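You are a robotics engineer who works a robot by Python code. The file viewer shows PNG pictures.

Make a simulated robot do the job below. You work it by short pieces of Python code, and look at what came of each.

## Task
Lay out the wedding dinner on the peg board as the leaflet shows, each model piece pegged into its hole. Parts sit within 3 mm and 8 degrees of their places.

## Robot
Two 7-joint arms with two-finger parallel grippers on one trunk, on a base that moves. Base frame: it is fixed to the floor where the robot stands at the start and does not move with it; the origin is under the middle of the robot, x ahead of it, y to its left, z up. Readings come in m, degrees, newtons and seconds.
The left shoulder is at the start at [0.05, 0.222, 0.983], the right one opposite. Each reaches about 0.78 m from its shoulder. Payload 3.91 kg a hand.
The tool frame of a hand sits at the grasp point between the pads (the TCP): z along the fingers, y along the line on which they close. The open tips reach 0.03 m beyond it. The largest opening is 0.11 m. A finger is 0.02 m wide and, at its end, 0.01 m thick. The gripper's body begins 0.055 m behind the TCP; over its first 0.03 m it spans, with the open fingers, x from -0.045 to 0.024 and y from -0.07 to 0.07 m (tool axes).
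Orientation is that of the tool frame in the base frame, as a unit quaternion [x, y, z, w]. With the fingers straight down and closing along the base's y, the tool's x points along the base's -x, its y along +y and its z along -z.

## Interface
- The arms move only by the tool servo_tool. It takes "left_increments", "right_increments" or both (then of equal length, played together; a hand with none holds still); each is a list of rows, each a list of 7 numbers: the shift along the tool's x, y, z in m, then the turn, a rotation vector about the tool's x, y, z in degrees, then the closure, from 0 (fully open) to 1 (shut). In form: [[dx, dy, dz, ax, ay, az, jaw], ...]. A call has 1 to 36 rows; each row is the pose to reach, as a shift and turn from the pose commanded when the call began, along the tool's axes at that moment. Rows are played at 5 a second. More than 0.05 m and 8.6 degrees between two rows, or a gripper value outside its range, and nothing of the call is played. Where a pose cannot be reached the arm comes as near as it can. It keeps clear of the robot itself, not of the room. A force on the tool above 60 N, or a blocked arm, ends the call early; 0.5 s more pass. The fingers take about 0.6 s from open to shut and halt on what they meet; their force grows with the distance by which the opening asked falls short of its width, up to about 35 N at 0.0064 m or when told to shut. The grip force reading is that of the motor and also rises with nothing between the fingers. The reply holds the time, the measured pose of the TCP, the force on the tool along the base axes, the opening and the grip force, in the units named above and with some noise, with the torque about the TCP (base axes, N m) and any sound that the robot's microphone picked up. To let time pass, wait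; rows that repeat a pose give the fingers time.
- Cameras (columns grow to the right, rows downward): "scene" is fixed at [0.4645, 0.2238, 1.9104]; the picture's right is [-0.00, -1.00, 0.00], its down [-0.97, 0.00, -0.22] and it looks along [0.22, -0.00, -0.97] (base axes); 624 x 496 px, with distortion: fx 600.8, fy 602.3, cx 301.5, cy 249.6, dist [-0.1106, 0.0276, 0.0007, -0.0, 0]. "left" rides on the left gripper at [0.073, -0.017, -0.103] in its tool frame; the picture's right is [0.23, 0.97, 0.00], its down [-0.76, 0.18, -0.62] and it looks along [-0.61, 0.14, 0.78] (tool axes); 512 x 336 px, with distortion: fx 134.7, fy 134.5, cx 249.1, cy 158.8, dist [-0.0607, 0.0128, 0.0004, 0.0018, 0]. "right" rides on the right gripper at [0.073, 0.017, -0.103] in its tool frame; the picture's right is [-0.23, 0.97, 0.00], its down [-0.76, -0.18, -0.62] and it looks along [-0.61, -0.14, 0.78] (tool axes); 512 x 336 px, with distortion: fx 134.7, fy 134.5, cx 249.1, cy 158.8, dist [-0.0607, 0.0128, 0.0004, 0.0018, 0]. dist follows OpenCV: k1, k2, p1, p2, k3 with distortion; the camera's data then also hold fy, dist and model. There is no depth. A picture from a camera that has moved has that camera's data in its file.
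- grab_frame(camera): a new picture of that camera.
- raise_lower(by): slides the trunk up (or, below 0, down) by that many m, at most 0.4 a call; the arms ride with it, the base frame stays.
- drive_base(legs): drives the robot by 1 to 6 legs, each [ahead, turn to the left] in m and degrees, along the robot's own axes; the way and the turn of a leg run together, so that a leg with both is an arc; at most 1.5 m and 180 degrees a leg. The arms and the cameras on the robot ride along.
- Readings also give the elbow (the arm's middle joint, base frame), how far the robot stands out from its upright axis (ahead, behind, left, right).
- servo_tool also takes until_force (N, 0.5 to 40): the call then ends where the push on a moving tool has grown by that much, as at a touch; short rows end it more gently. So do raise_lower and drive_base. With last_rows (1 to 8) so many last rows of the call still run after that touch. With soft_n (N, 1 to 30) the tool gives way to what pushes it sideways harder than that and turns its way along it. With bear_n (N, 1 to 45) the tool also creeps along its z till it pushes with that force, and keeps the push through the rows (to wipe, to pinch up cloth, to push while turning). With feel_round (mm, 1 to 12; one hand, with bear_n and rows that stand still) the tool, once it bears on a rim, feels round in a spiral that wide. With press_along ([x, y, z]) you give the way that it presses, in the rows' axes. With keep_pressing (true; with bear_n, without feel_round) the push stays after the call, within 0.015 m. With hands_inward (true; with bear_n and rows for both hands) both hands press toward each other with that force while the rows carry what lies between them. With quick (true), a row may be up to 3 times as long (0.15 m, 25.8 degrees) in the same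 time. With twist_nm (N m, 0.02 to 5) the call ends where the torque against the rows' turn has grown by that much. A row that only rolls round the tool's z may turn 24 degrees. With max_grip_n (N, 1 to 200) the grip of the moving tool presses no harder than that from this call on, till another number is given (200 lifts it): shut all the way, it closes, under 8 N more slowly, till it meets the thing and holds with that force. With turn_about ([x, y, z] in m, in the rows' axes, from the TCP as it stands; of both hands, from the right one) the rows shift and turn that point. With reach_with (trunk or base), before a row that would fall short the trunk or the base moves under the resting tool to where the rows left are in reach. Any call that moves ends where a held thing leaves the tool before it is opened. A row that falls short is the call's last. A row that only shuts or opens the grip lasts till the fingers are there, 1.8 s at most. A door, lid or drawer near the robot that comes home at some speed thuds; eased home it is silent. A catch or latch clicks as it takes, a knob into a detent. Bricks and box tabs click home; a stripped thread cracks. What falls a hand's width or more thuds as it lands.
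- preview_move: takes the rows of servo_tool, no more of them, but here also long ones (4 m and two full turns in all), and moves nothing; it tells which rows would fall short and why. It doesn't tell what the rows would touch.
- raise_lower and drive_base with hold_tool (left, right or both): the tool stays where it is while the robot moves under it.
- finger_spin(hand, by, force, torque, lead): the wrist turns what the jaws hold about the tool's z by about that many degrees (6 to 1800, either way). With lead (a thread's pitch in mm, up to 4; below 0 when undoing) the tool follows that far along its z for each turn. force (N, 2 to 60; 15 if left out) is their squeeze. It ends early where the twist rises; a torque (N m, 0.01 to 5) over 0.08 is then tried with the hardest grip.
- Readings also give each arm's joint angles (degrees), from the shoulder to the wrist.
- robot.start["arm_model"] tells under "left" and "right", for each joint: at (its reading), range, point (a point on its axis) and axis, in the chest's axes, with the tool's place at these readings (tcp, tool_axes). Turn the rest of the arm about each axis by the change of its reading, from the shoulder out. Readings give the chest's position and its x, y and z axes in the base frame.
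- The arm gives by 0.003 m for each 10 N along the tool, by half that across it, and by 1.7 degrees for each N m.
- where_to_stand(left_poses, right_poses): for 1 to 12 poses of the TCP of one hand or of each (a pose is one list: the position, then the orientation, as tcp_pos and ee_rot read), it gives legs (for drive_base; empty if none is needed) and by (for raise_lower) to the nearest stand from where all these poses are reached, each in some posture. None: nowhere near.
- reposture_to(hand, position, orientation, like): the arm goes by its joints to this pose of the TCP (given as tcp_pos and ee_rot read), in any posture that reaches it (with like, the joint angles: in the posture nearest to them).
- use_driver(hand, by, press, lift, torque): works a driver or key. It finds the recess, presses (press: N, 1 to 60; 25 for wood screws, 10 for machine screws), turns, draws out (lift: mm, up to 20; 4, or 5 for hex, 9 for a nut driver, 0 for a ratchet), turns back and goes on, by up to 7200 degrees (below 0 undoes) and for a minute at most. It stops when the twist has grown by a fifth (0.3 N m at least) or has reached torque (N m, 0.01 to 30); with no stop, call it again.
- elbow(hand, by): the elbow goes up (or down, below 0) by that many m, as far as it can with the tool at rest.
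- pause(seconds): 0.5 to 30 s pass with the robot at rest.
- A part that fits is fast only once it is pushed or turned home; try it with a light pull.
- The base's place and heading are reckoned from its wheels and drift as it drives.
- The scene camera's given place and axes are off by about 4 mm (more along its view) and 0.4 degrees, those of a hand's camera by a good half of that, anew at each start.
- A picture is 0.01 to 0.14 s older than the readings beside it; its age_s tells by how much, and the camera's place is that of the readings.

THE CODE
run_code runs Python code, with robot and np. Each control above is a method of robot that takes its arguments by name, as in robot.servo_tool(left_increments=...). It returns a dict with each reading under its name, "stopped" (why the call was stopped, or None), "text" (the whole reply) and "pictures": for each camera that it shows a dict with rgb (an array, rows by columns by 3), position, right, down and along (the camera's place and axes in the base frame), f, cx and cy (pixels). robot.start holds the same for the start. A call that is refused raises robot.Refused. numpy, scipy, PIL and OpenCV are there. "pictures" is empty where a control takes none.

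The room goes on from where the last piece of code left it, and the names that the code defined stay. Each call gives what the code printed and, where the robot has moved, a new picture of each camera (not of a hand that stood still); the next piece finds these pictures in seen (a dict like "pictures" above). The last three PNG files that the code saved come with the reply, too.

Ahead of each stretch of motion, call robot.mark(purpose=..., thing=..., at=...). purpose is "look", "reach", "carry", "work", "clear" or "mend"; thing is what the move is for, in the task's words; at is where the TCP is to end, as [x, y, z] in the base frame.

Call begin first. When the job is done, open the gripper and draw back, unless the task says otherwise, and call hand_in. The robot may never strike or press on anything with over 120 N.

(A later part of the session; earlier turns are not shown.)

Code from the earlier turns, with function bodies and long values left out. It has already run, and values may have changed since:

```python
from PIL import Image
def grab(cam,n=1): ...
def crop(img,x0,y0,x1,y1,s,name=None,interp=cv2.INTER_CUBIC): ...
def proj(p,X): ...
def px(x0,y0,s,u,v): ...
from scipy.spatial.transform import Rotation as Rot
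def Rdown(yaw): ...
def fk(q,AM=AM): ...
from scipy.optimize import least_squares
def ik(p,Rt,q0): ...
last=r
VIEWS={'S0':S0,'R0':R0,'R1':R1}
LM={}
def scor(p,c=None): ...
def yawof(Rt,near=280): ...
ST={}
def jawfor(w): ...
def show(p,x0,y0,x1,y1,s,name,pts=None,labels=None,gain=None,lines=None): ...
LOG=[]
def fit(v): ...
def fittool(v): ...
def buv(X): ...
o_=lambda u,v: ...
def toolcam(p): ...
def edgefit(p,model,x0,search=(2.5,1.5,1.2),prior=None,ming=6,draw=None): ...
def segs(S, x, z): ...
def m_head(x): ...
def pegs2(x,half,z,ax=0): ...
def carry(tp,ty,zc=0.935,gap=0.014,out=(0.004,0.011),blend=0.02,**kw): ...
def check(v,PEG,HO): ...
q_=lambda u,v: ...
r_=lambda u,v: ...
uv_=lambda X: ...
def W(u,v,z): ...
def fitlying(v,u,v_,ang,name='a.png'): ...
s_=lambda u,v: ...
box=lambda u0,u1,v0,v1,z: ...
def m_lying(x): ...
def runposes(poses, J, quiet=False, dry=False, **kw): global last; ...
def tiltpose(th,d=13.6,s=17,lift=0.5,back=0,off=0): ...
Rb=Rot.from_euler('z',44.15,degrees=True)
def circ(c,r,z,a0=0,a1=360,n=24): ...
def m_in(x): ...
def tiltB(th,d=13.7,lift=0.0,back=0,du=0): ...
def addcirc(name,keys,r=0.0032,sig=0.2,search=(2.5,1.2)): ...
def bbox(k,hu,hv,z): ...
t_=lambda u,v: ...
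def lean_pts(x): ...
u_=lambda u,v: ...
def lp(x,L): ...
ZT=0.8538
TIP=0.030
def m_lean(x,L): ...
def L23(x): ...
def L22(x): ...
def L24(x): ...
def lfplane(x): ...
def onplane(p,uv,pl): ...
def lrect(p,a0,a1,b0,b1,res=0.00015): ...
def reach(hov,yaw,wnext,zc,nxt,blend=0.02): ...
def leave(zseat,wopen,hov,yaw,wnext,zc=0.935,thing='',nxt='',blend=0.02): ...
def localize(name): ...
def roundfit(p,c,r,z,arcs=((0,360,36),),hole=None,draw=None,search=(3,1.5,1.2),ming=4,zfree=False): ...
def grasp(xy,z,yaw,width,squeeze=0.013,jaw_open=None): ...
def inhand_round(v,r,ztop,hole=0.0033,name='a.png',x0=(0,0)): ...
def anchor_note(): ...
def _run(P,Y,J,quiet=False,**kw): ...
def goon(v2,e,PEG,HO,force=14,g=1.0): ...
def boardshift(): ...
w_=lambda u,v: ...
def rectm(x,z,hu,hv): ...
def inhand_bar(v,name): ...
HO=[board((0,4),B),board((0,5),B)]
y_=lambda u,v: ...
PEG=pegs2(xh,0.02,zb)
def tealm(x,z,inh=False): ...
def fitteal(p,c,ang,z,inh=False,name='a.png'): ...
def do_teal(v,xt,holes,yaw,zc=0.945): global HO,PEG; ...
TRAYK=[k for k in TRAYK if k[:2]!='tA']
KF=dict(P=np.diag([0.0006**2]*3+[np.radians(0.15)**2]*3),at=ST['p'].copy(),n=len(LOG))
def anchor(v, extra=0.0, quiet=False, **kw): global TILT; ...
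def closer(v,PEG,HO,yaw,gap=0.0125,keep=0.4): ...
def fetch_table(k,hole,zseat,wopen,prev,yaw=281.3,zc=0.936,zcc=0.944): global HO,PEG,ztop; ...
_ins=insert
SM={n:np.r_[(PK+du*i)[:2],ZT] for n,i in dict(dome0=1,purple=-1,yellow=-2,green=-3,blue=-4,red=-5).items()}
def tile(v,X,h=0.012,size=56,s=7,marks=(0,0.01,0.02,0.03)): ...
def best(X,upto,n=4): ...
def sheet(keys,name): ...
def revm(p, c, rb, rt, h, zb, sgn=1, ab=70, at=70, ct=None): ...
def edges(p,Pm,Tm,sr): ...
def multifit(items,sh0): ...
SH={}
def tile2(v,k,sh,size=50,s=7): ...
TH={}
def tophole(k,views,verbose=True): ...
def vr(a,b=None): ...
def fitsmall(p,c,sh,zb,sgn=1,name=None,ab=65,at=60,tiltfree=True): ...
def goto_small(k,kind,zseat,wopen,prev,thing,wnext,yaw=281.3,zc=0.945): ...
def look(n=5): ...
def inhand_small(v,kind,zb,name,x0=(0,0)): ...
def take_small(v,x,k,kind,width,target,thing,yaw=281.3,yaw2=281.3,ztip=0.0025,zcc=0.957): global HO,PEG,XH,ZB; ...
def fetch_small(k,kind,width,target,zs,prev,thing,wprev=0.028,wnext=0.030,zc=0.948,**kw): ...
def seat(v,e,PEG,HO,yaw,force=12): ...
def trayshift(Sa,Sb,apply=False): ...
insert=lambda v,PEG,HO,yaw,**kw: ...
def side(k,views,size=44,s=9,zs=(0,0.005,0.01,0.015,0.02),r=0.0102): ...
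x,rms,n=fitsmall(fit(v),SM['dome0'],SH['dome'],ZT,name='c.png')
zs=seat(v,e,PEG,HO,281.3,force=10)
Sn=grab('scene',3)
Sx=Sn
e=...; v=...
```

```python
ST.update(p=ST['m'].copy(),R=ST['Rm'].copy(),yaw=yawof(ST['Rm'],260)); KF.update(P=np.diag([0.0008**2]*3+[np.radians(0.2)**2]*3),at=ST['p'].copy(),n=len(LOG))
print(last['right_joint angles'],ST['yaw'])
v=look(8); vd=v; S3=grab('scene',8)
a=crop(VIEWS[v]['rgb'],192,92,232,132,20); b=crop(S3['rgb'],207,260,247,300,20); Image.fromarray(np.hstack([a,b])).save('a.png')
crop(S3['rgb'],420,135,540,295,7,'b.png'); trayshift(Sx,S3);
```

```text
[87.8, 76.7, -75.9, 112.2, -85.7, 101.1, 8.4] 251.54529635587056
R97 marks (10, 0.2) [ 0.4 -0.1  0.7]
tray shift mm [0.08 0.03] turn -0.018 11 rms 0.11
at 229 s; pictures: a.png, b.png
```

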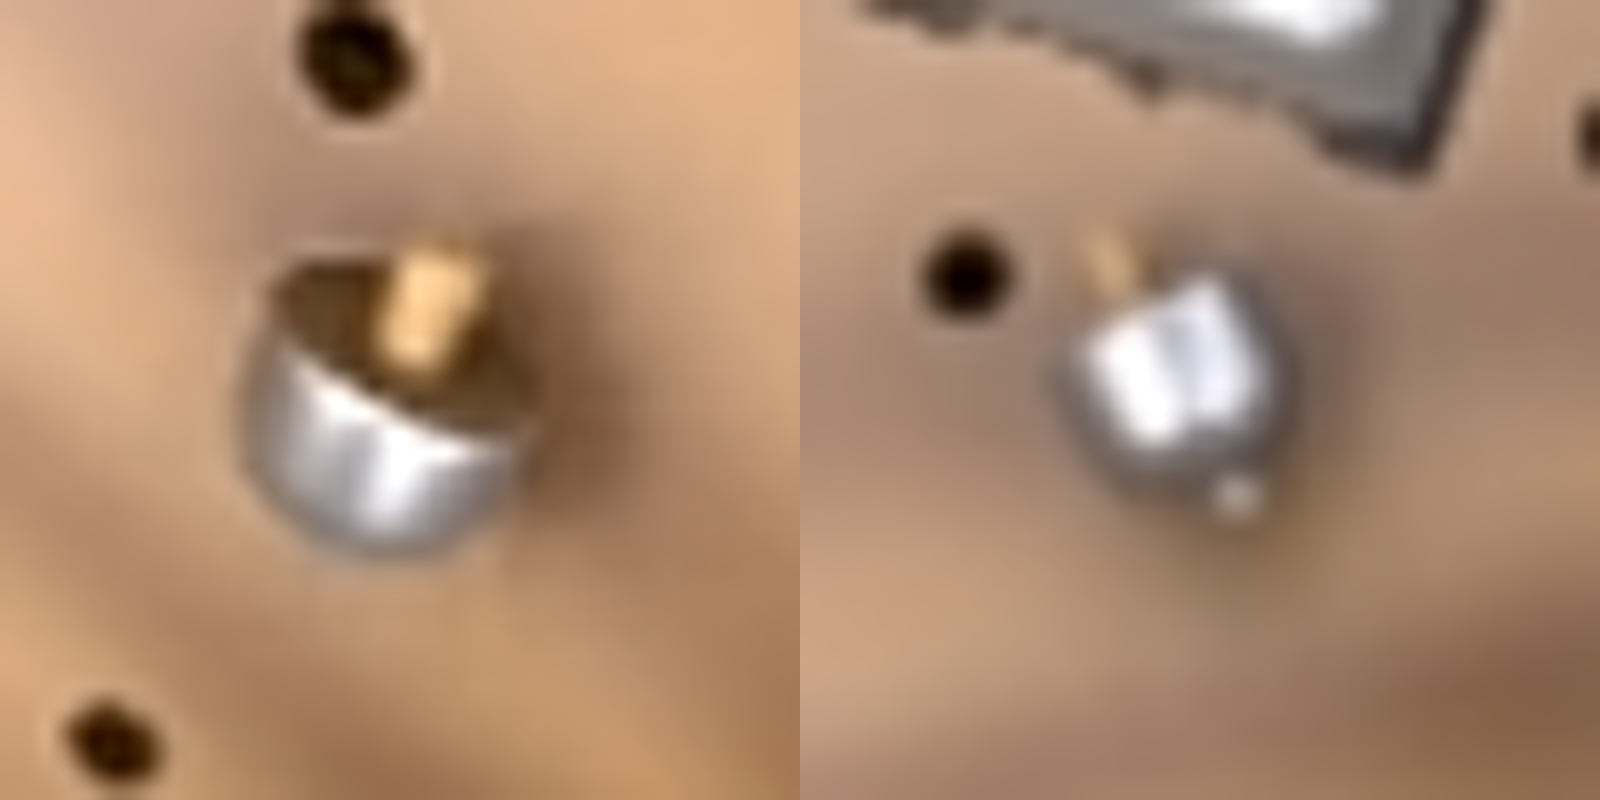

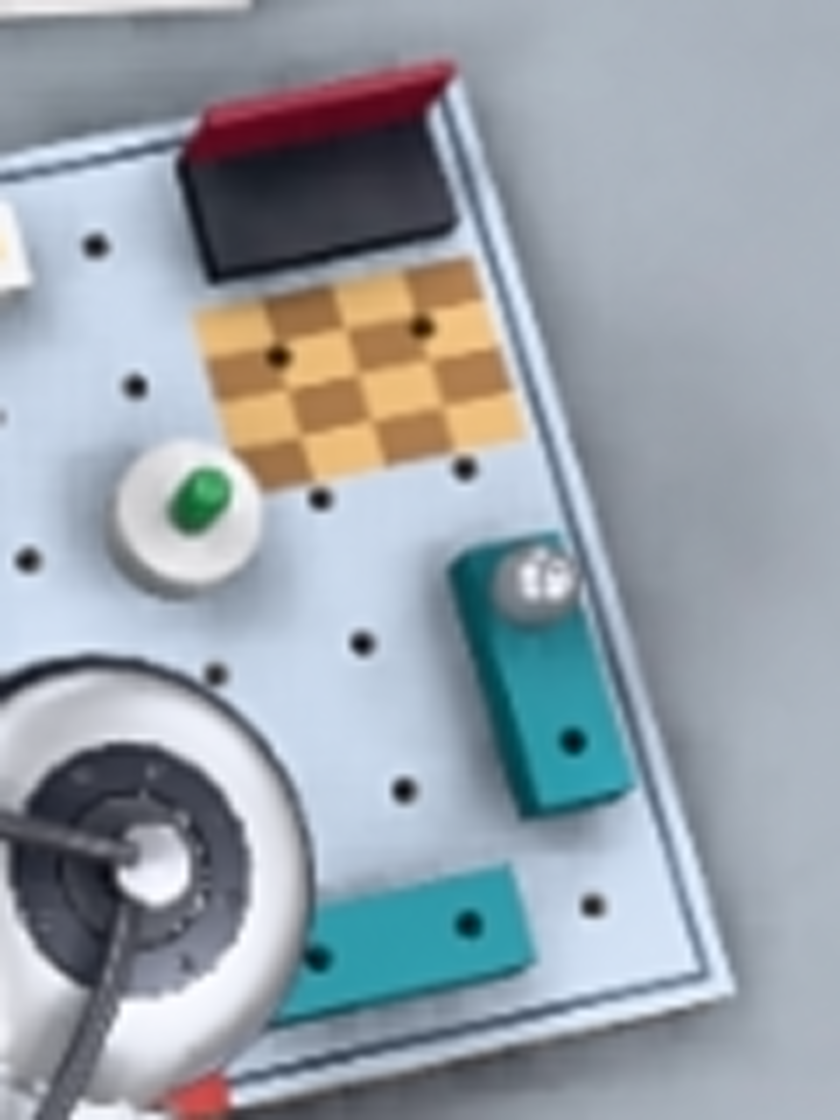

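```python
ha=lambda u,v:px(192,92,20,u,v); sa=lambda u,v:px(207,260,20,u-800,v)
def dome_axes(x):
    az,el=np.radians(x[2]),np.radians(x[3]); d=np.array([np.cos(az)*np.cos(el),np.sin(az)*np.cos(el),np.sin(el)]); s=np.array([-np.sin(az),np.cos(az),0]); return np.array([x[0],x[1],ZT+0.010]),d,s,np.cross(d,s)
def res(x):
    c,d,s,u=dome_axes(x); ph=fit(vd); ps=scor(S3)
    th=np.linspace(0,2*np.pi,360); ring=proj(ph,c+0.010*(np.cos(th)[:,None]*s+np.sin(th)[:,None]*u))
    o=[np.linalg.norm(ring-ha(*q),axis=1).min() for q in[(290,345),(345,383),(420,418),(490,438),(272,295),(320,262),(535,400)]]
    o+=list(proj(ph,c+d*0.0095)[0]-ha(445,255))+list(proj(ph,c)[0]-ha(405,350))
    o+=list(0.7*(proj(ps,c+d*0.0095)[0]+x[5:7]-sa(1105,243)))+list(0.7*(proj(ps,c-d*x[4])[0]+x[5:7]-sa(1237,493)))+list(0.7*(proj(ps,c+u*0.01)[0]+x[5:7]-sa(1152,315)))
    return np.r_[o,x[3]/3,x[5:7]/1.0]
so=least_squares(res,[0.667,0.36,25,0,0.018,0,0],x_scale='jac'); print(so.x.round(4),so.fun.round(1)); XD=so.x
c,d,s_v,u_v=dome_axes(np.r_[XD[:3],0]); print(c,d)
def grasp_lying(c,d,psi,a_edge=0.0015,b_edge=None):
    # tool z leans toward the peg by 90-psi; tool +x (camera) on the dome's top side
    up=np.array([0,0,1.]); ps=np.radians(psi); z=d*np.cos(ps)-up*np.sin(ps); x=-d*np.sin(ps)-up*np.cos(ps); y=np.cross(z,x)
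    b2=0.02*np.cos(ps)-0.0085 if b_edge is None else b_edge
    C2=c-d*a_edge+up*b2; T=C2+x*0.01; return T-z*TIP,Rot.from_matrix(np.c_[x,y,z])
def place_tilted(pg,Rg,c,d,hole,az,lift=0):
    # same grip, dome upright on the hole, the hand coming from the side opposite to azimuth az
    Fg=np.c_[d,np.cross([0,0,1.],d),[0,0,1.]]; a=np.radians(az); bk=-np.array([np.cos(a),np.sin(a),0]); dn=np.array([0,0,-1.]); Fp=np.c_[dn,np.cross(bk,dn),bk]
    Q=Rot.from_matrix(Fp@Fg.T); return hole+[0,0,lift]+Q.apply(pg-c),Q*Rg
def joints(p,Rq,q0):
    q,e=ik(Rb.inv().apply(p-[0.1825,0.3183,1.102]),(Rb.inv()*Rq).as_matrix(),np.array(q0,float)); return q.round(0).tolist(),round(e,2),[(Rb.apply(fk(q)[2][i])+[0.1825,0.3183,1.102]).round(2).tolist() for i in(3,5)]
for psi in(68,75):
    pg,Rg=grasp_lying(c,d,psi); print(psi,'grasp',pg.round(4),yawof(Rg.as_matrix(),360),joints(pg,Rg,[88,77,-76,112,-86,101,-90]))
    for k,az in[((7,4),11),((7,4),-30),((5,5),11),((5,5),-20)]:
        pp,Rp=place_tilted(pg,Rg,c,d,TH[k],az); print('  ',k,az,pp.round(3),Rp.as_matrix()[:,0].round(2),joints(pp,Rp,[90,130,-100,110,-90,40,-170]),joints(pp,Rp,[0,100,-90,110,90,40,0]))
```

```text
[ 6.60100e-01  3.61000e-01  2.72079e+01  7.40900e-01  1.59000e-02
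  2.71300e-01 -8.72000e-02] [ 0.3  0.1  0.2  0.1  0.1  0.6  0.3  0.4 -0.6 -0.1  0.2  0.1  0.  -0.
  0.  -0.4  0.1  0.2  0.3 -0.1]
[0.6600791  0.36095827 0.8638    ] [0.88935319 0.45722085 0.        ]
68 grasp [0.6405 0.3509 0.8869] 387.20791914245325 ([72.0, 80.0, -80.0, 139.0, -120.0, 82.0, -102.0], np.float64(0.0), [[0.62, 0.03, 1.08], [0.58, 0.32, 1.06]])
   (7, 4) 11 [ 0.69  -0.138  0.899] [0.37 0.07 0.93] ([58.0, 140.0, -128.0, 98.0, 70.0, 44.0, -153.0], np.float64(0.0), [[0.38, -0.09, 1.21], [0.52, -0.17, 0.97]]) ([59.0, 141.0, -128.0, 98.0, 69.0, 43.0, -152.0], np.float64(0.0), [[0.37, -0.09, 1.2], [0.52, -0.17, 0.97]])
   (7, 4) -30 [ 0.693 -0.122  0.899] [ 0.32 -0.19  0.93] ([-66.0, 135.0, -53.0, 125.0, -164.0, 76.0, -147.0], np.float64(6.06), [[0.66, 0.17, 1.17], [0.57, 0.03, 0.94]]) ([20.0, 128.0, -108.0, 124.0, -24.0, -64.0, -5.0], np.float64(0.0), [[0.5, -0.03, 1.26], [0.54, -0.03, 0.97]])
   (5, 5) 11 [ 0.636 -0.068  0.899] [0.37 0.07 0.93] ([53.0, 146.0, -132.0, 118.0, 81.0, 47.0, -172.0], np.float64(0.0), [[0.35, -0.07, 1.24], [0.46, -0.1, 0.97]]) ([53.0, 146.0, -132.0, 118.0, 81.0, 47.0, -172.0], np.float64(0.0), [[0.35, -0.07, 1.24], [0.46, -0.1, 0.97]])
   (5, 5) -20 [ 0.637 -0.055  0.899] [ 0.35 -0.13  0.93] ([-66.0, 136.0, -46.0, 142.0, -164.0, 95.0, -150.0], np.float64(7.22), [[0.66, 0.17, 1.17], [0.5, 0.09, 0.95]]) ([24.0, 129.0, -118.0, 137.0, -40.0, -77.0, -9.0], np.float64(0.0), [[0.49, -0.04, 1.26], [0.47, 0.0, 0.97]])
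75 grasp [0.6432 0.3523 0.8869] 387.20791914245325 ([77.0, 78.0, -84.0, 134.0, -111.0, 83.0, -106.0], np.float64(0.0), [[0.63, 0.04, 1.09], [0.6, 0.33, 1.07]])
   (7, 4) 11 [ 0.69  -0.138  0.896] [0.25 0.05 0.97] ([63.0, 139.0, -133.0, 96.0, 74.0, 52.0, -158.0], np.float64(0.0), [[0.38, -0.09, 1.19], [0.51, -0.17, 0.94]]) ([65.0, 140.0, -133.0, 96.0, 72.0, 50.0, -157.0], np.float64(0.0), [[0.37, -0.09, 1.18], [0.51, -0.17, 0.94]])
   (7, 4) -30 [ 0.693 -0.122  0.896] [ 0.22 -0.13  0.97] ([-66.0, 131.0, -52.0, 124.0, -164.0, 84.0, -147.0], np.float64(5.03), [[0.66, 0.15, 1.17], [0.56, 0.02, 0.92]]) ([-1.0, 119.0, -98.0, 122.0, -21.0, -80.0, 7.0], np.float64(0.0), [[0.56, -0.0, 1.23], [0.53, -0.03, 0.95]])
   (5, 5) 11 [ 0.636 -0.068  0.896] [0.25 0.05 0.97] ([61.0, 147.0, -136.0, 115.0, 77.0, 51.0, -172.0], np.float64(0.39), [[0.34, -0.08, 1.21], [0.46, -0.11, 0.95]]) ([61.0, 147.0, -136.0, 115.0, 77.0, 51.0, -172.0], np.float64(0.39), [[0.34, -0.08, 1.21], [0.46, -0.11, 0.95]])
   (5, 5) -20 [ 0.637 -0.055  0.896] [ 0.24 -0.09  0.97] ([-66.0, 132.0, -44.0, 140.0, -164.0, 102.0, -150.0], np.float64(6.64), [[0.66, 0.15, 1.17], [0.5, 0.08, 0.94]]) ([39.0, 128.0, -129.0, 135.0, -44.0, -82.0, -17.0], np.float64(0.0), [[0.46, -0.06, 1.22], [0.46, 0.01, 0.95]])
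at 229 s; pictures: none, as the robot has not moved
```

```python
Sn=grab('scene',4)
crop(Sn['rgb'],0,0,624,496,2,'s.png')
pv=fit(vd)
crop(VIEWS[vd]['rgb'],0,0,512,336,2.5,'r.png')
uv=proj(pv,c)[0]; print(uv)
x0,y0=int(uv[0]-40),int(uv[1]-30)
show(pv,x0,y0,x0+80,y0+60,12,'z.png',pts=[c,c+d*0.01,c-d*0.01,c-d*0.017])
```

```text
[211.72082946 109.2011981 ]
at 229 s; pictures: s.png, r.png, z.png
```

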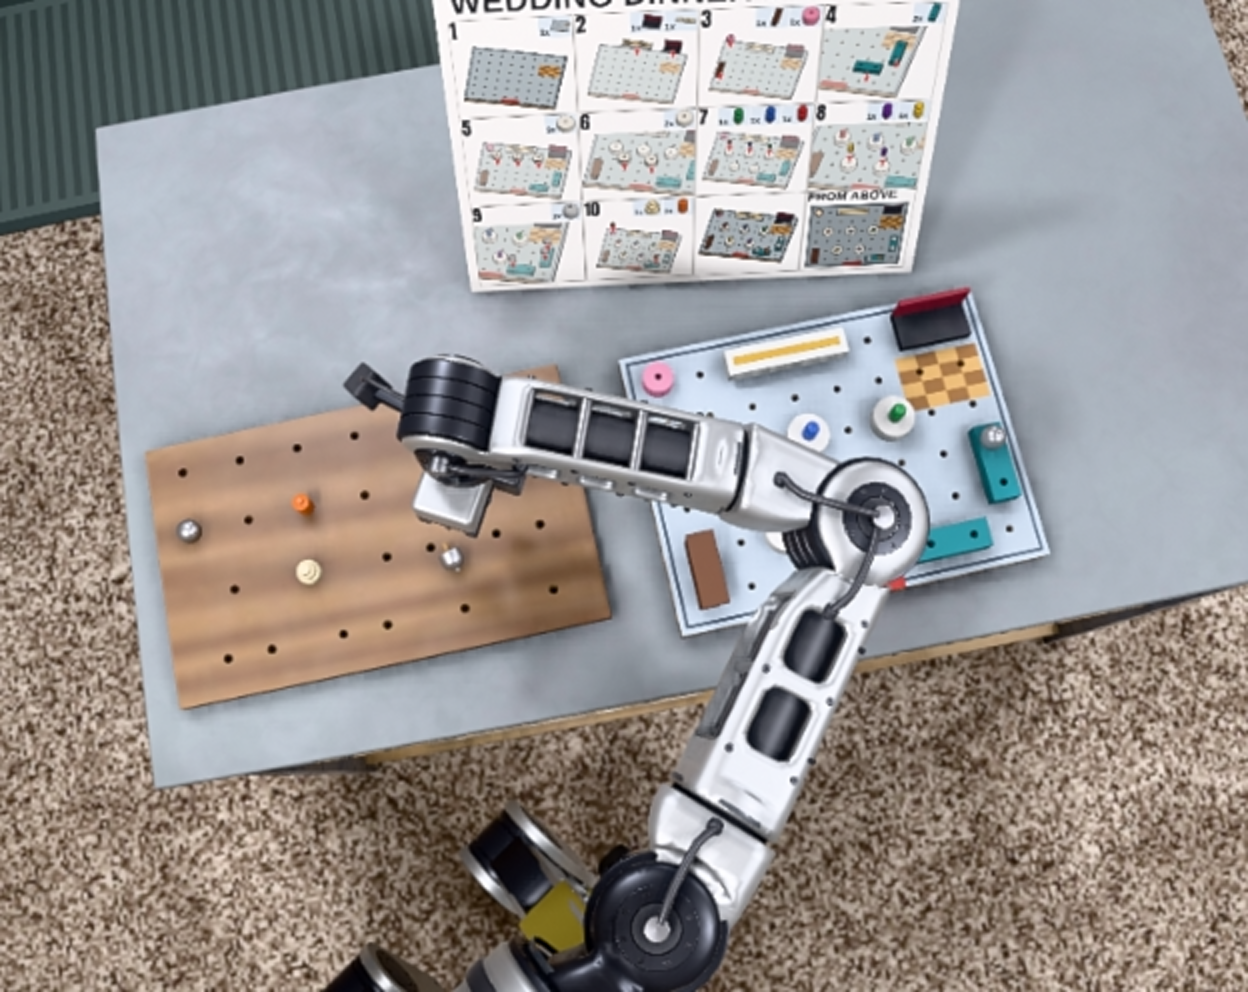

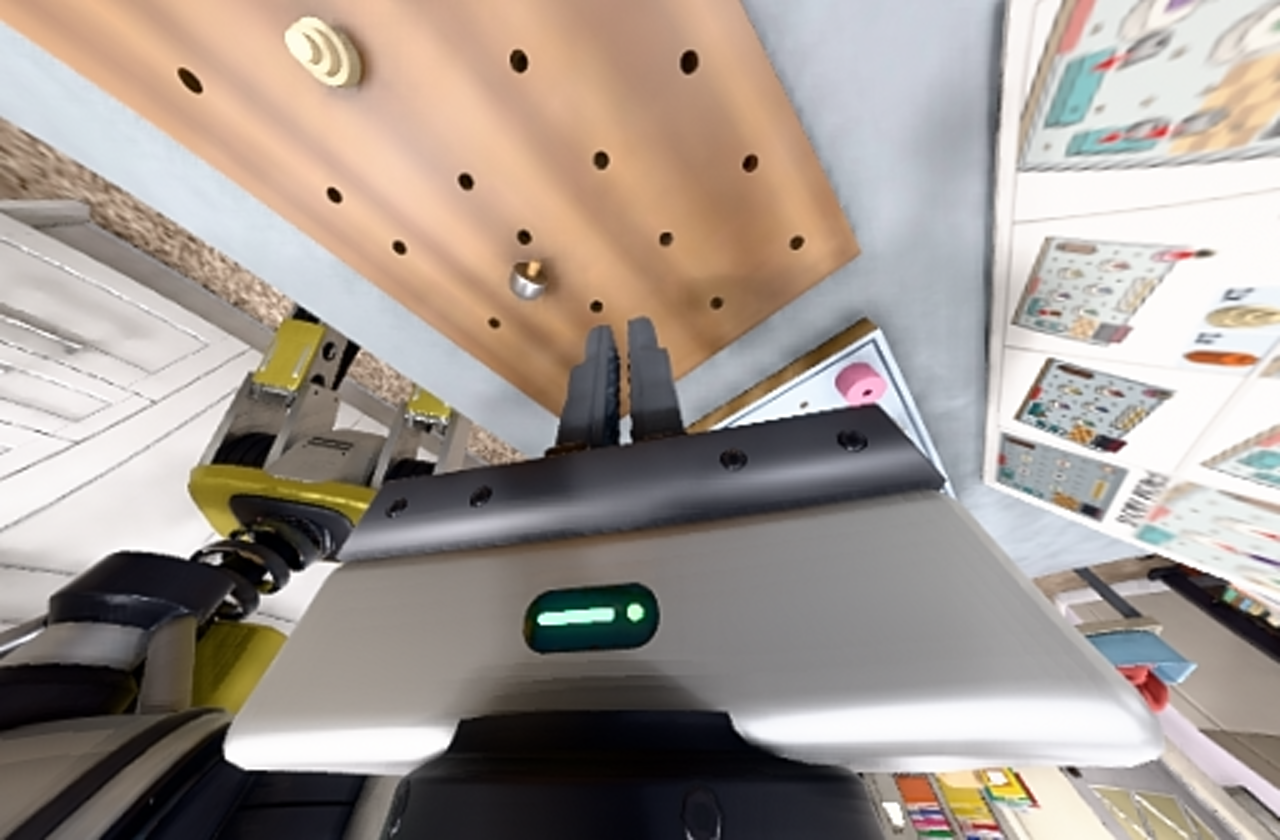

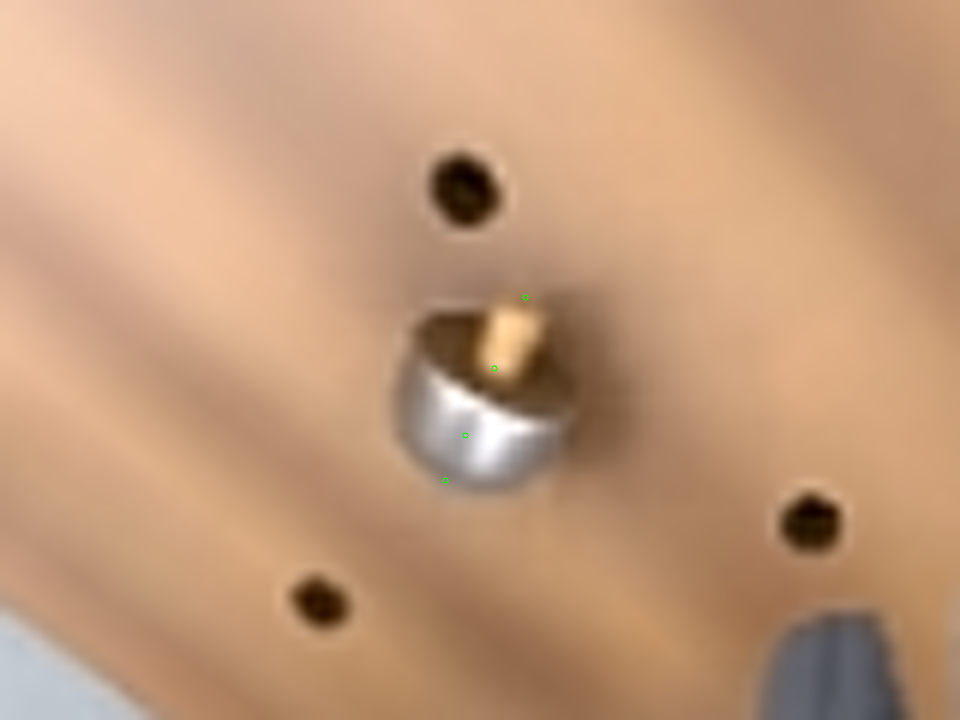

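```python
def Rlean(yaw,beta): return Rdown(yaw)*Rot.from_euler('y',beta,degrees=True)
psi=76
pg,Rg=grasp_lying(c,d,psi,a_edge=0.0005)
yg=360+np.degrees(np.arctan2(d[1],d[0]))
print(pg,(Rlean(yg,psi-90).inv()*Rg).magnitude())
print(robot.start['arm_model']['right'] if False else [ (j['range']) for j in robot.start['arm_model']['right']['joints']] if 'joints' in robot.start['arm_model']['right'] else robot.start['arm_model']['right'])
def coarse(az,y0=0.0,y1=0.8,b0=0.3,b1=1.0,zc=0.965,n=16):
    pp,Rp=place_tilted(pg,Rg,c,d,TH[7,4],az)
    L=[(ST['p']*0.5+0.5*(pg+[0,0,0.04]),Rlean((ST['yaw']+yg)/2,(psi-90)/2)),(pg+[0,0,0.04],Rg),(pg,Rg),(np.r_[pg[:2],zc],Rg)]
    for s in np.linspace(0,1,n+1)[1:]:
        L.append((np.r_[pg[:2]+(pp[:2]-pg[:2])*s,zc],Rlean(yg+(180+az-yg)*np.clip((s-y0)/(y1-y0),0,1),psi-90+90*np.clip((s-b0)/(b1-b0),0,1))))
    L.append((pp,Rp)); assert (L[-2][1].inv()*Rp).magnitude()<1e-6
    return L
for az in (22,11,0):
    L=coarse(az); print(az,L[-1][0],runposes(L,[0.7]*len(L),dry=True))
L=coarse(22); q=[87.8,76.7,-75.9,112.2,-85.7,101.1,8.4]
for p_,R_ in L:
    o=joints(p_,R_,q); q=o[0]; print(o)
```

```text
[0.64455044 0.35297491 0.88682809] 6.437203310421895e-17
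{'at': [122.1, 12.26, -78.18, 72.74, -62.94, 115.16, -110.01], 'range': [[-66.0, 170.0], [-23.0, 147.0], [-147.0, 147.0], [2.0, 144.0], [-164.0, 164.0], [-115.0, 115.0], [-172.0, 172.0]], 'point': [[0.05, -0.1578, 0.0], [0.05, -0.2222, 0.0], [0.1239, -0.2412, 0.0464], [0.2977, -0.2663, 0.1602], [0.3417, -0.1977, 0.2076], [0.4023, -0.0311, 0.2909], [0.4023, -0.0311, 0.2359]], 'axis': [[0.0, -1.0, 0.0], [0.5314, 0.0, -0.8471], [0.8278, -0.2124, 0.5193], [-0.557, -0.2002, 0.806], [0.3098, 0.8504, 0.4252], [-0.9396, 0.3422, 0.0], [0.0, 0.0001, -1.0]], 'slides': [False, False, False, False, False, False, False], 'tcp': [0.4023, -0.0311, 0.1009], 'tool_axes': [[-1.0, 0.0, 0.0], [0.0, 1.0, 0.0001], [0.0, 0.0001, -1.0]]}
22 [ 0.69155876 -0.14239043  0.89435854] right hand would fall short: row 16, 17, 18, 19, 20, 21 (row 16: joint 2, 6 at its end (1 is at the shoulder); short by 0.005 m and 3.0 degrees; another posture of the arm reaches the last pose; with reach_with the robot looks for a place from which the rows are in reach)
11 [ 0.69030504 -0.13815792  0.89435854] right hand would fall short: row 16, 17, 18, 19, 20, 21 (row 16: joint 2, 6 at its end (1 is at the shoulder); short by 0.02 m and 12.0 degrees; another posture of the arm reaches the last pose; with reach_with the robot looks for a place from which the rows are in reach)
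0 [ 0.68988195 -0.13376395  0.89435854] right hand would fall short: row 16, 17, 18, 19, 20, 21 (row 16: joint 2, 6 at its end (1 is at the shoulder); short by 0.028 m and 17.0 degrees; another posture of the arm reaches the last pose; with reach_with the robot looks for a place from which the rows are in reach)
([102.0, 73.0, -98.0, 120.0, -90.0, 96.0, -49.0], np.float64(0.0), [[0.64, 0.07, 1.12], [0.66, 0.35, 1.13]])
([89.0, 78.0, -87.0, 133.0, -102.0, 88.0, -108.0], np.float64(0.0), [[0.63, 0.04, 1.1], [0.6, 0.33, 1.11]])
([78.0, 78.0, -84.0, 133.0, -109.0, 83.0, -107.0], np.float64(0.0), [[0.63, 0.05, 1.09], [0.6, 0.33, 1.07]])
([99.0, 77.0, -89.0, 132.0, -95.0, 92.0, -108.0], np.float64(0.0), [[0.63, 0.05, 1.12], [0.6, 0.33, 1.15]])
([96.0, 82.0, -85.0, 135.0, -96.0, 96.0, -97.0], np.float64(0.0), [[0.62, 0.03, 1.11], [0.6, 0.31, 1.15]])
([87.0, 87.0, -76.0, 136.0, -96.0, 99.0, -86.0], np.float64(0.0), [[0.61, 0.01, 1.11], [0.6, 0.29, 1.15]])
([23.0, 97.0, -14.0, 137.0, -93.0, 95.0, -76.0], np.float64(0.0), [[0.58, -0.01, 1.14], [0.61, 0.27, 1.15]])
([18.0, 117.0, -20.0, 136.0, -85.0, 77.0, -67.0], np.float64(0.0), [[0.54, -0.01, 1.23], [0.62, 0.25, 1.15]])
([27.0, 119.0, -30.0, 134.0, -82.0, 78.0, -61.0], np.float64(0.0), [[0.52, -0.03, 1.23], [0.63, 0.23, 1.15]])
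([42.0, 121.0, -46.0, 129.0, -76.0, 78.0, -60.0], np.float64(0.0), [[0.5, -0.05, 1.22], [0.65, 0.18, 1.15]])
([55.0, 125.0, -59.0, 125.0, -71.0, 78.0, -59.0], np.float64(0.0), [[0.46, -0.07, 1.2], [0.67, 0.12, 1.15]])
([67.0, 130.0, -70.0, 120.0, -67.0, 77.0, -56.0], np.float64(0.0), [[0.43, -0.09, 1.18], [0.67, 0.07, 1.15]])
([77.0, 135.0, -78.0, 117.0, -65.0, 76.0, -52.0], np.float64(0.0), [[0.39, -0.1, 1.15], [0.66, 0.01, 1.14]])
([87.0, 142.0, -84.0, 115.0, -66.0, 73.0, -47.0], np.float64(0.0), [[0.35, -0.1, 1.12], [0.63, -0.04, 1.13]])
([123.0, 147.0, -85.0, 115.0, -84.0, 93.0, -35.0], np.float64(0.0), [[0.35, -0.07, 0.97], [0.6, -0.07, 1.12]])
([156.0, 147.0, -80.0, 113.0, -106.0, 115.0, -33.0], np.float64(1.05), [[0.43, -0.0, 0.88], [0.58, -0.09, 1.11]])
([166.0, 147.0, -75.0, 111.0, -115.0, 115.0, -35.0], np.float64(2.06), [[0.45, 0.02, 0.87], [0.56, -0.12, 1.1]])
([170.0, 147.0, -68.0, 105.0, -115.0, 115.0, -44.0], np.float64(1.44), [[0.46, 0.03, 0.87], [0.54, -0.15, 1.07]])
([170.0, 147.0, -63.0, 98.0, -111.0, 110.0, -52.0], np.float64(0.91), [[0.46, 0.03, 0.87], [0.53, -0.19, 1.04]])
([170.0, 147.0, -59.0, 90.0, -106.0, 105.0, -58.0], np.float64(0.01), [[0.46, 0.03, 0.87], [0.52, -0.21, 1.01]])
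([170.0, 147.0, -58.0, 77.0, -109.0, 106.0, -72.0], np.float64(2.06), [[0.46, 0.03, 0.87], [0.53, -0.24, 0.95]])
at 229 s; pictures: scene
```

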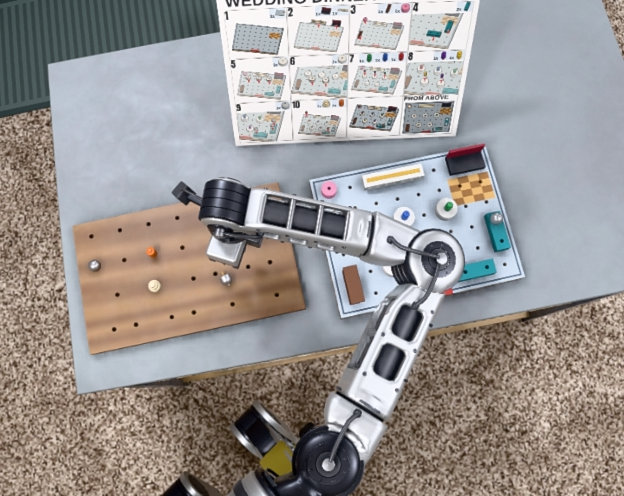

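```python
print({k:np.round(LM[k],4).tolist() for k in TRAYK})
def stand(hole,az,theta,hfoot,pg=pg,Rg=Rg,c=c,d=d):
    # dome leaning by theta away from the hand's side, its axis through the hole's mouth, foot centre hfoot above the tray
    pp,Rp=place_tilted(pg,Rg,c,d,hole,az)
    a=np.radians(az); left=np.array([-np.sin(a),np.cos(a),0]); Q=Rot.from_rotvec(left*np.radians(theta))
    ax=Q.apply([0,0,1.]); return hole+Q.apply(pp-hole)+ax*hfoot/ax[2],Q*Rp,ax
def coarse2(hole,az,theta=14,zc=0.93,n=10):
    pp,Rp,ax=stand(hole,az,theta,0.0035); b1=psi-theta
    L=[(ST['p']*0.5+0.5*(pg+[0,0,0.04]),Rlean((ST['yaw']+yg)/2,(psi-90)/2)),(pg+[0,0,0.04],Rg),(pg,Rg),(np.r_[pg[:2],zc],Rg)]
    for s in np.linspace(0,1,n+1)[1:]:
        L.append((np.r_[pg[:2]+(pp[:2]-pg[:2])*s,zc],Rlean(yg+(180+az-yg)*s,psi-90+(b1-psi+90)*s)))
    L.append((pp,Rp)); assert (L[-2][1].inv()*Rp).magnitude()<1e-6
    return L
```

```text
{'h_w3': [0.7376, 0.3334, 0.8538], 'h_w2': [0.7273, 0.3871, 0.8538], 'h_w0': [0.6318, 0.5548, 0.8538], 'h_pink': [0.7936, 0.3443, 0.8538], 'h_tA_L': [0.6597, 0.4175, 0.8538], 'h_tA_R': [0.6673, 0.3782, 0.8538], 'h_tB_L': [0.6786, 0.3191, 0.8538], 'h_tB_R': [0.6865, 0.2799, 0.8538], 'h_0': [0.5706, 0.5582, 0.8538], 'h_1': [0.5788, 0.5189, 0.8538], 'h_2': [0.591, 0.4552, 0.8538], 'h_3': [0.5989, 0.4157, 0.8538], 'h_4': [0.6124, 0.347, 0.8538], 'h_5': [0.6292, 0.2693, 0.8538]}
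at 229 s; pictures: none, as the robot has not moved
```

```python
for hk in ('h_tA_L','h_w2','h_w3'):
  for az in (140,120,100,80,60):
    L=coarse2(np.array(LM[hk]),az); txt=runposes(L,[0.7]*len(L),dry=True)
    q=[87.8,76.7,-75.9,112.2,-85.7,101.1,8.4]; Qs=[]
    for p_,R_ in L:
        o=joints(p_,R_,q); q=o[0]; Qs.append(q)
    Qs=np.array(Qs)
    print(hk,az,L[-1][0].round(3),txt[:150],'\n    ',o,'j4max',Qs[:,3].max(),'j6min',Qs[:,5].min())
```

```text
h_tA_L 140 [0.673 0.406 0.88 ] every row is in reach 
     ([53.0, 69.0, -67.0, 84.0, -38.0, 77.0, -97.0], np.float64(0.0), [[0.64, 0.07, 1.03], [0.8, 0.3, 0.97]]) j4max 133.0 j6min 77.0
h_tA_L 120 [0.668 0.403 0.88 ] every row is in reach 
     ([21.0, 77.0, -37.0, 100.0, -41.0, 56.0, -86.0], np.float64(0.0), [[0.6, 0.02, 1.03], [0.75, 0.26, 0.97]]) j4max 133.0 j6min 56.0
h_tA_L 100 [0.663 0.401 0.88 ] every row is in reach 
     ([17.0, 90.0, -44.0, 115.0, -27.0, 25.0, -88.0], np.float64(0.0), [[0.59, -0.01, 1.09], [0.69, 0.24, 0.97]]) j4max 133.0 j6min 25.0
h_tA_L 80 [0.657 0.401 0.88 ] every row is in reach 
     ([88.0, 94.0, -120.0, 129.0, -147.0, 5.0, 38.0], np.float64(0.0), [[0.58, -0.02, 1.09], [0.63, 0.24, 0.97]]) j4max 133.0 j6min 5.0
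h_tA_L 60 [0.651 0.403 0.88 ] right hand would fall short: row 15 (row 15: joint 4, 5 at its end (1 is at the shoulder); short by 0.047 m and 1.0 degrees; another posture of the ar 
     ([120.0, 96.0, -147.0, 138.0, -164.0, 30.0, 64.0], np.float64(2.45), [[0.57, -0.03, 1.08], [0.59, 0.25, 0.99]]) j4max 144.0 j6min 22.0
h_w2 140 [0.741 0.376 0.88 ] every row is in reach 
     ([64.0, 65.0, -77.0, 64.0, -34.0, 90.0, -107.0], np.float64(0.0), [[0.65, 0.1, 1.04], [0.87, 0.27, 0.97]]) j4max 133.0 j6min 83.0
h_w2 120 [0.736 0.372 0.88 ] every row is in reach 
     ([37.0, 76.0, -50.0, 82.0, -35.0, 68.0, -94.0], np.float64(0.0), [[0.62, 0.03, 1.04], [0.82, 0.23, 0.97]]) j4max 133.0 j6min 68.0
h_w2 100 [0.73 0.37 0.88] every row is in reach 
     ([13.0, 87.0, -36.0, 100.0, -24.0, 40.0, -92.0], np.float64(0.0), [[0.6, -0.0, 1.08], [0.76, 0.2, 0.97]]) j4max 133.0 j6min 40.0
h_w2 80 [0.724 0.37  0.88 ] every row is in reach 
     ([40.0, 95.0, -71.0, 115.0, -9.0, 11.0, -97.0], np.float64(0.0), [[0.58, -0.02, 1.11], [0.7, 0.2, 0.97]]) j4max 133.0 j6min 11.0
h_w2 60 [0.719 0.372 0.88 ] every row is in reach 
     ([11.0, 96.0, -46.0, 127.0, -21.0, -20.0, -75.0], np.float64(0.0), [[0.59, -0.01, 1.12], [0.63, 0.23, 0.97]]) j4max 133.0 j6min -20.0
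h_w3 140 [0.751 0.322 0.88 ] every row is in reach 
     ([63.0, 70.0, -78.0, 61.0, -33.0, 95.0, -112.0], np.float64(0.0), [[0.64, 0.07, 1.05], [0.88, 0.21, 0.97]]) j4max 133.0 j6min 83.0
h_w3 120 [0.746 0.318 0.88 ] every row is in reach 
     ([29.0, 81.0, -45.0, 79.0, -30.0, 74.0, -101.0], np.float64(0.0), [[0.61, 0.01, 1.06], [0.83, 0.17, 0.97]]) j4max 133.0 j6min 74.0
h_w3 100 [0.741 0.316 0.88 ] every row is in reach 
     ([31.0, 95.0, -61.0, 96.0, -10.0, 46.0, -106.0], np.float64(0.0), [[0.58, -0.02, 1.11], [0.77, 0.15, 0.97]]) j4max 133.0 j6min 46.0
h_w3 80 [0.735 0.316 0.88 ] every row is in reach 
     ([52.0, 101.0, -85.0, 112.0, 2.0, 20.0, -110.0], np.float64(0.0), [[0.56, -0.04, 1.13], [0.71, 0.15, 0.97]]) j4max 133.0 j6min 20.0
h_w3 60 [0.729 0.318 0.88 ] every row is in reach 
     ([25.0, 105.0, -66.0, 126.0, -58.0, -17.0, -38.0], np.float64(0.0), [[0.56, -0.03, 1.16], [0.65, 0.17, 0.97]]) j4max 133.0 j6min -17.0
at 229 s; pictures: scene
```

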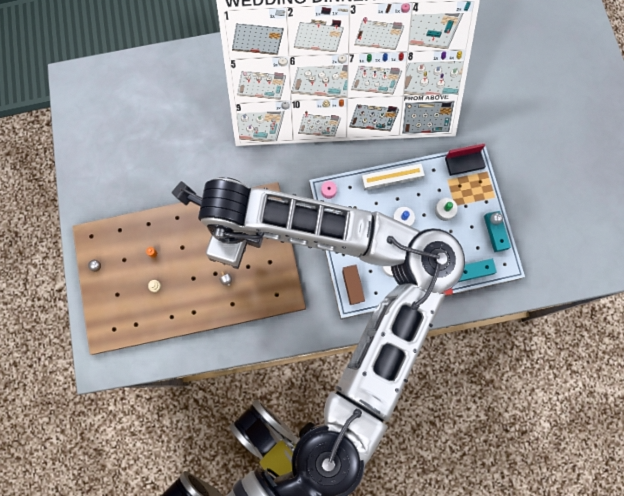

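```python
def resample(f,vmax=0.03,wmax=8.2,ease=True,N=300):
    ss=np.linspace(0,1,N); D=[f(s) for s in ss]
    cst=np.r_[0,np.cumsum([max(np.linalg.norm(b[0]-a[0])/vmax,np.degrees((a[1].inv()*b[1]).magnitude())/wmax,1e-9) for a,b in zip(D[:-1],D[1:])])]; C=cst[-1]
    if ease:
        n=max(3,int(np.ceil(C+1.7))); w=np.ones(n); w[0]=0.5; w[-1]=0.25; w[-2]=min(w[-2],0.6)
        while C/w.sum()>1: w=np.insert(w,1,1.0)
    else: w=np.ones(max(1,int(np.ceil(C))))
    u=np.interp(np.cumsum(w)/w.sum()*C,cst,ss); return [f(s) for s in u],u
def rp(poses,J,**kw):
    r=runposes(poses,J,**kw); LOG.append(dict(cmd=ST['p'].copy(),R=ST['R'].copy(),m=ST['m'],Rm=ST['Rm'],tcp=np.array(r['right_tcp_pos']),q=r['right_ee_rot'],F=r['right_force'],j=r['right_joint angles'],stop=r['stopped'],t=r['t']))
    print('elbow',r.get('right_elbow'),'chest',[ (k,r[k]) for k in r if 'chest' in k][:1]); return r
hov=pg-Rg.apply([0,0,0.030]); p0=ST['p'].copy(); R0s=Rot.from_matrix(ST['R']); rv=(R0s.inv()*Rg).as_rotvec()
f=lambda s:(np.r_[p0[:2]+(hov[:2]-p0[:2])*s,p0[2]+(hov[2]-p0[2])*s*s],R0s*Rot.from_rotvec(rv*s))
L,u=resample(f); J=ST['jaw']+(jawfor(0.036)-ST['jaw'])*np.clip(u/0.8,0,1)
txt=runposes(L,J,dry=True); print(len(L),txt,hov); assert 'every row' in txt
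robot.mark(purpose='mend',thing='fallen silver dome',at=pg.tolist())
rp(L,J)
v=look(); pv=fit(v)
def lying(c,d,r=0.01,L=0.01):
    e=np.cross([0,0,1.],d); th=np.linspace(0,2*np.pi,25); ring=lambda a,r:c-d*a+r*(np.outer(np.cos(th),e)+np.outer(np.sin(th),[0,0,1.]))
    return [ring(0,r),ring(L,r),np.array([c+d*0.01,c-d*0.018])]
uv=proj(pv,c)[0]; x0,y0=int(uv[0]-35),int(uv[1]-28)
a=show(pv,x0,y0,x0+70,y0+60,12,None); b=show(pv,x0,y0,x0+70,y0+60,12,None,lines=lying(c,d)); Image.fromarray(np.hstack([a,b])).save('z.png')
```

```text
19 every row is in reach [0.63809582 0.34965656 0.91593696]
t 233.2 tcp [0.6397 0.3516 0.9166] err mm [1.6 2.  0.7] rot err [ 0.27 -0.09 -0.02] F [0.3, 0.1, -0.2] open 0.0357 grip 0.0 | stop: None [79.7, 78.1, -77.0, 134.7, -103.0, 89.3, -107.0]
elbow [0.6282, 0.0413, 1.0841] chest [('chest position', [0.1831, 0.3177, 1.0939])]
R98 marks (14, 0.28) [-1.  -0.7 -0.4]
at 233 s; pictures: scene, right, z.png
```

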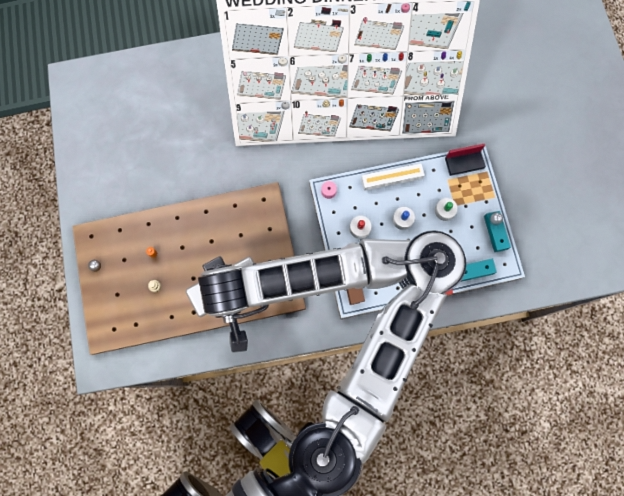

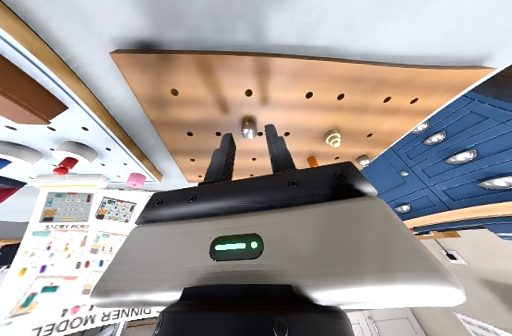

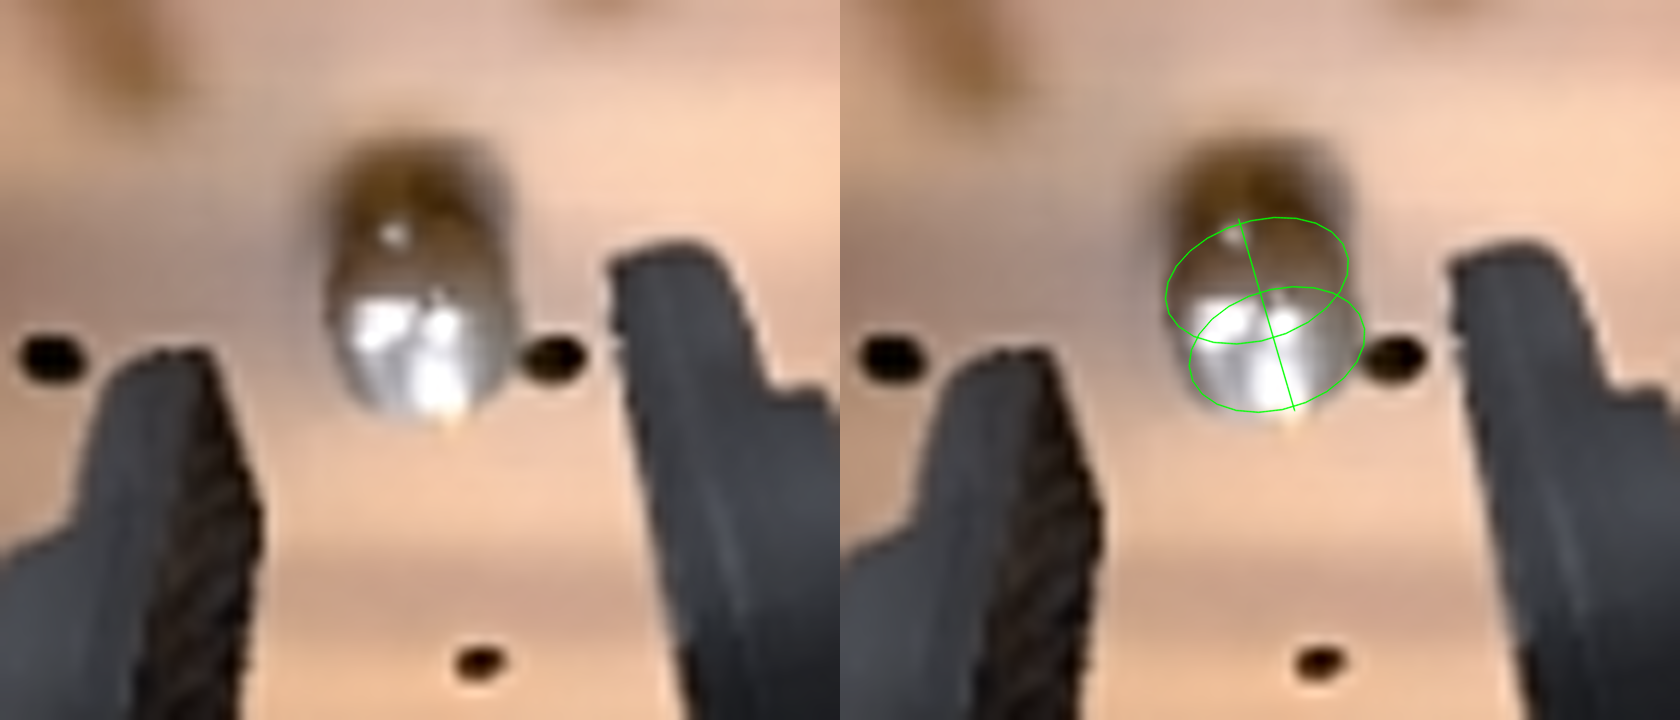

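```python
rest=anchor(v)
tgt=pg-0.3*rest; z=Rg.apply([0,0,1.]); d0=np.linalg.norm(ST['p']-tgt)
L=[(tgt-z*d0*f_,Rg) for f_ in (0.7,0.3,0.08,0,0,0)]
J=[ST['jaw']]*4+[jawfor(0.021),jawfor(0.012)]
robot.mark(purpose='mend',thing='fallen silver dome',at=pg.tolist())
rp(L,J)
v=look(); pv=fit(v); t,Rf=fittool(v); print('tool - plan mm',((t-pg)*1e3).round(1),Rot.from_matrix(Rf@Rg.as_matrix().T).as_rotvec(degrees=True).round(2))
def fingers(t,Rf,w):
    return [t+np.array([[0.01,s*w/2,0],[0.01,s*w/2,TIP],[-0.01,s*w/2,TIP],[-0.01,s*w/2,0]])@Rf.T for s in(1,-1)]
uv=proj(pv,c)[0]; x0,y0=int(uv[0]-35),int(uv[1]-28)
a=show(pv,x0,y0,x0+70,y0+60,12,None); b=show(pv,x0,y0,x0+70,y0+60,12,None,lines=lying(c,d)+fingers(t,Rf,last['right_opening'])); Image.fromarray(np.hstack([a,b])).save('z.png')
```

```text
off mm [0.6 1.3 0.2] turn [ 0.13 -0.1   0.1 ] -> taken [0.3 0.7 0.1]
t 235.0 tcp [0.6443 0.3543 0.8871] err mm [-0.2  1.5  0.3] rot err [ 0.22 -0.08 -0.04] F [0.6, 0.6, -0.1] open 0.0192 grip 23.8 | stop: None [75.6, 77.6, -79.6, 133.1, -108.2, 85.0, -107.1]
elbow [0.6332, 0.0463, 1.0743] chest [('chest position', [0.1831, 0.3176, 1.0939])]
R99 marks (13, 0.31) [ 0.6 -0.7 -0.6]
tool - plan mm [ 0.3  0.4 -0.4] [ 0.09 -0.09 -0.06]
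at 235 s; pictures: scene, right, z.png
```

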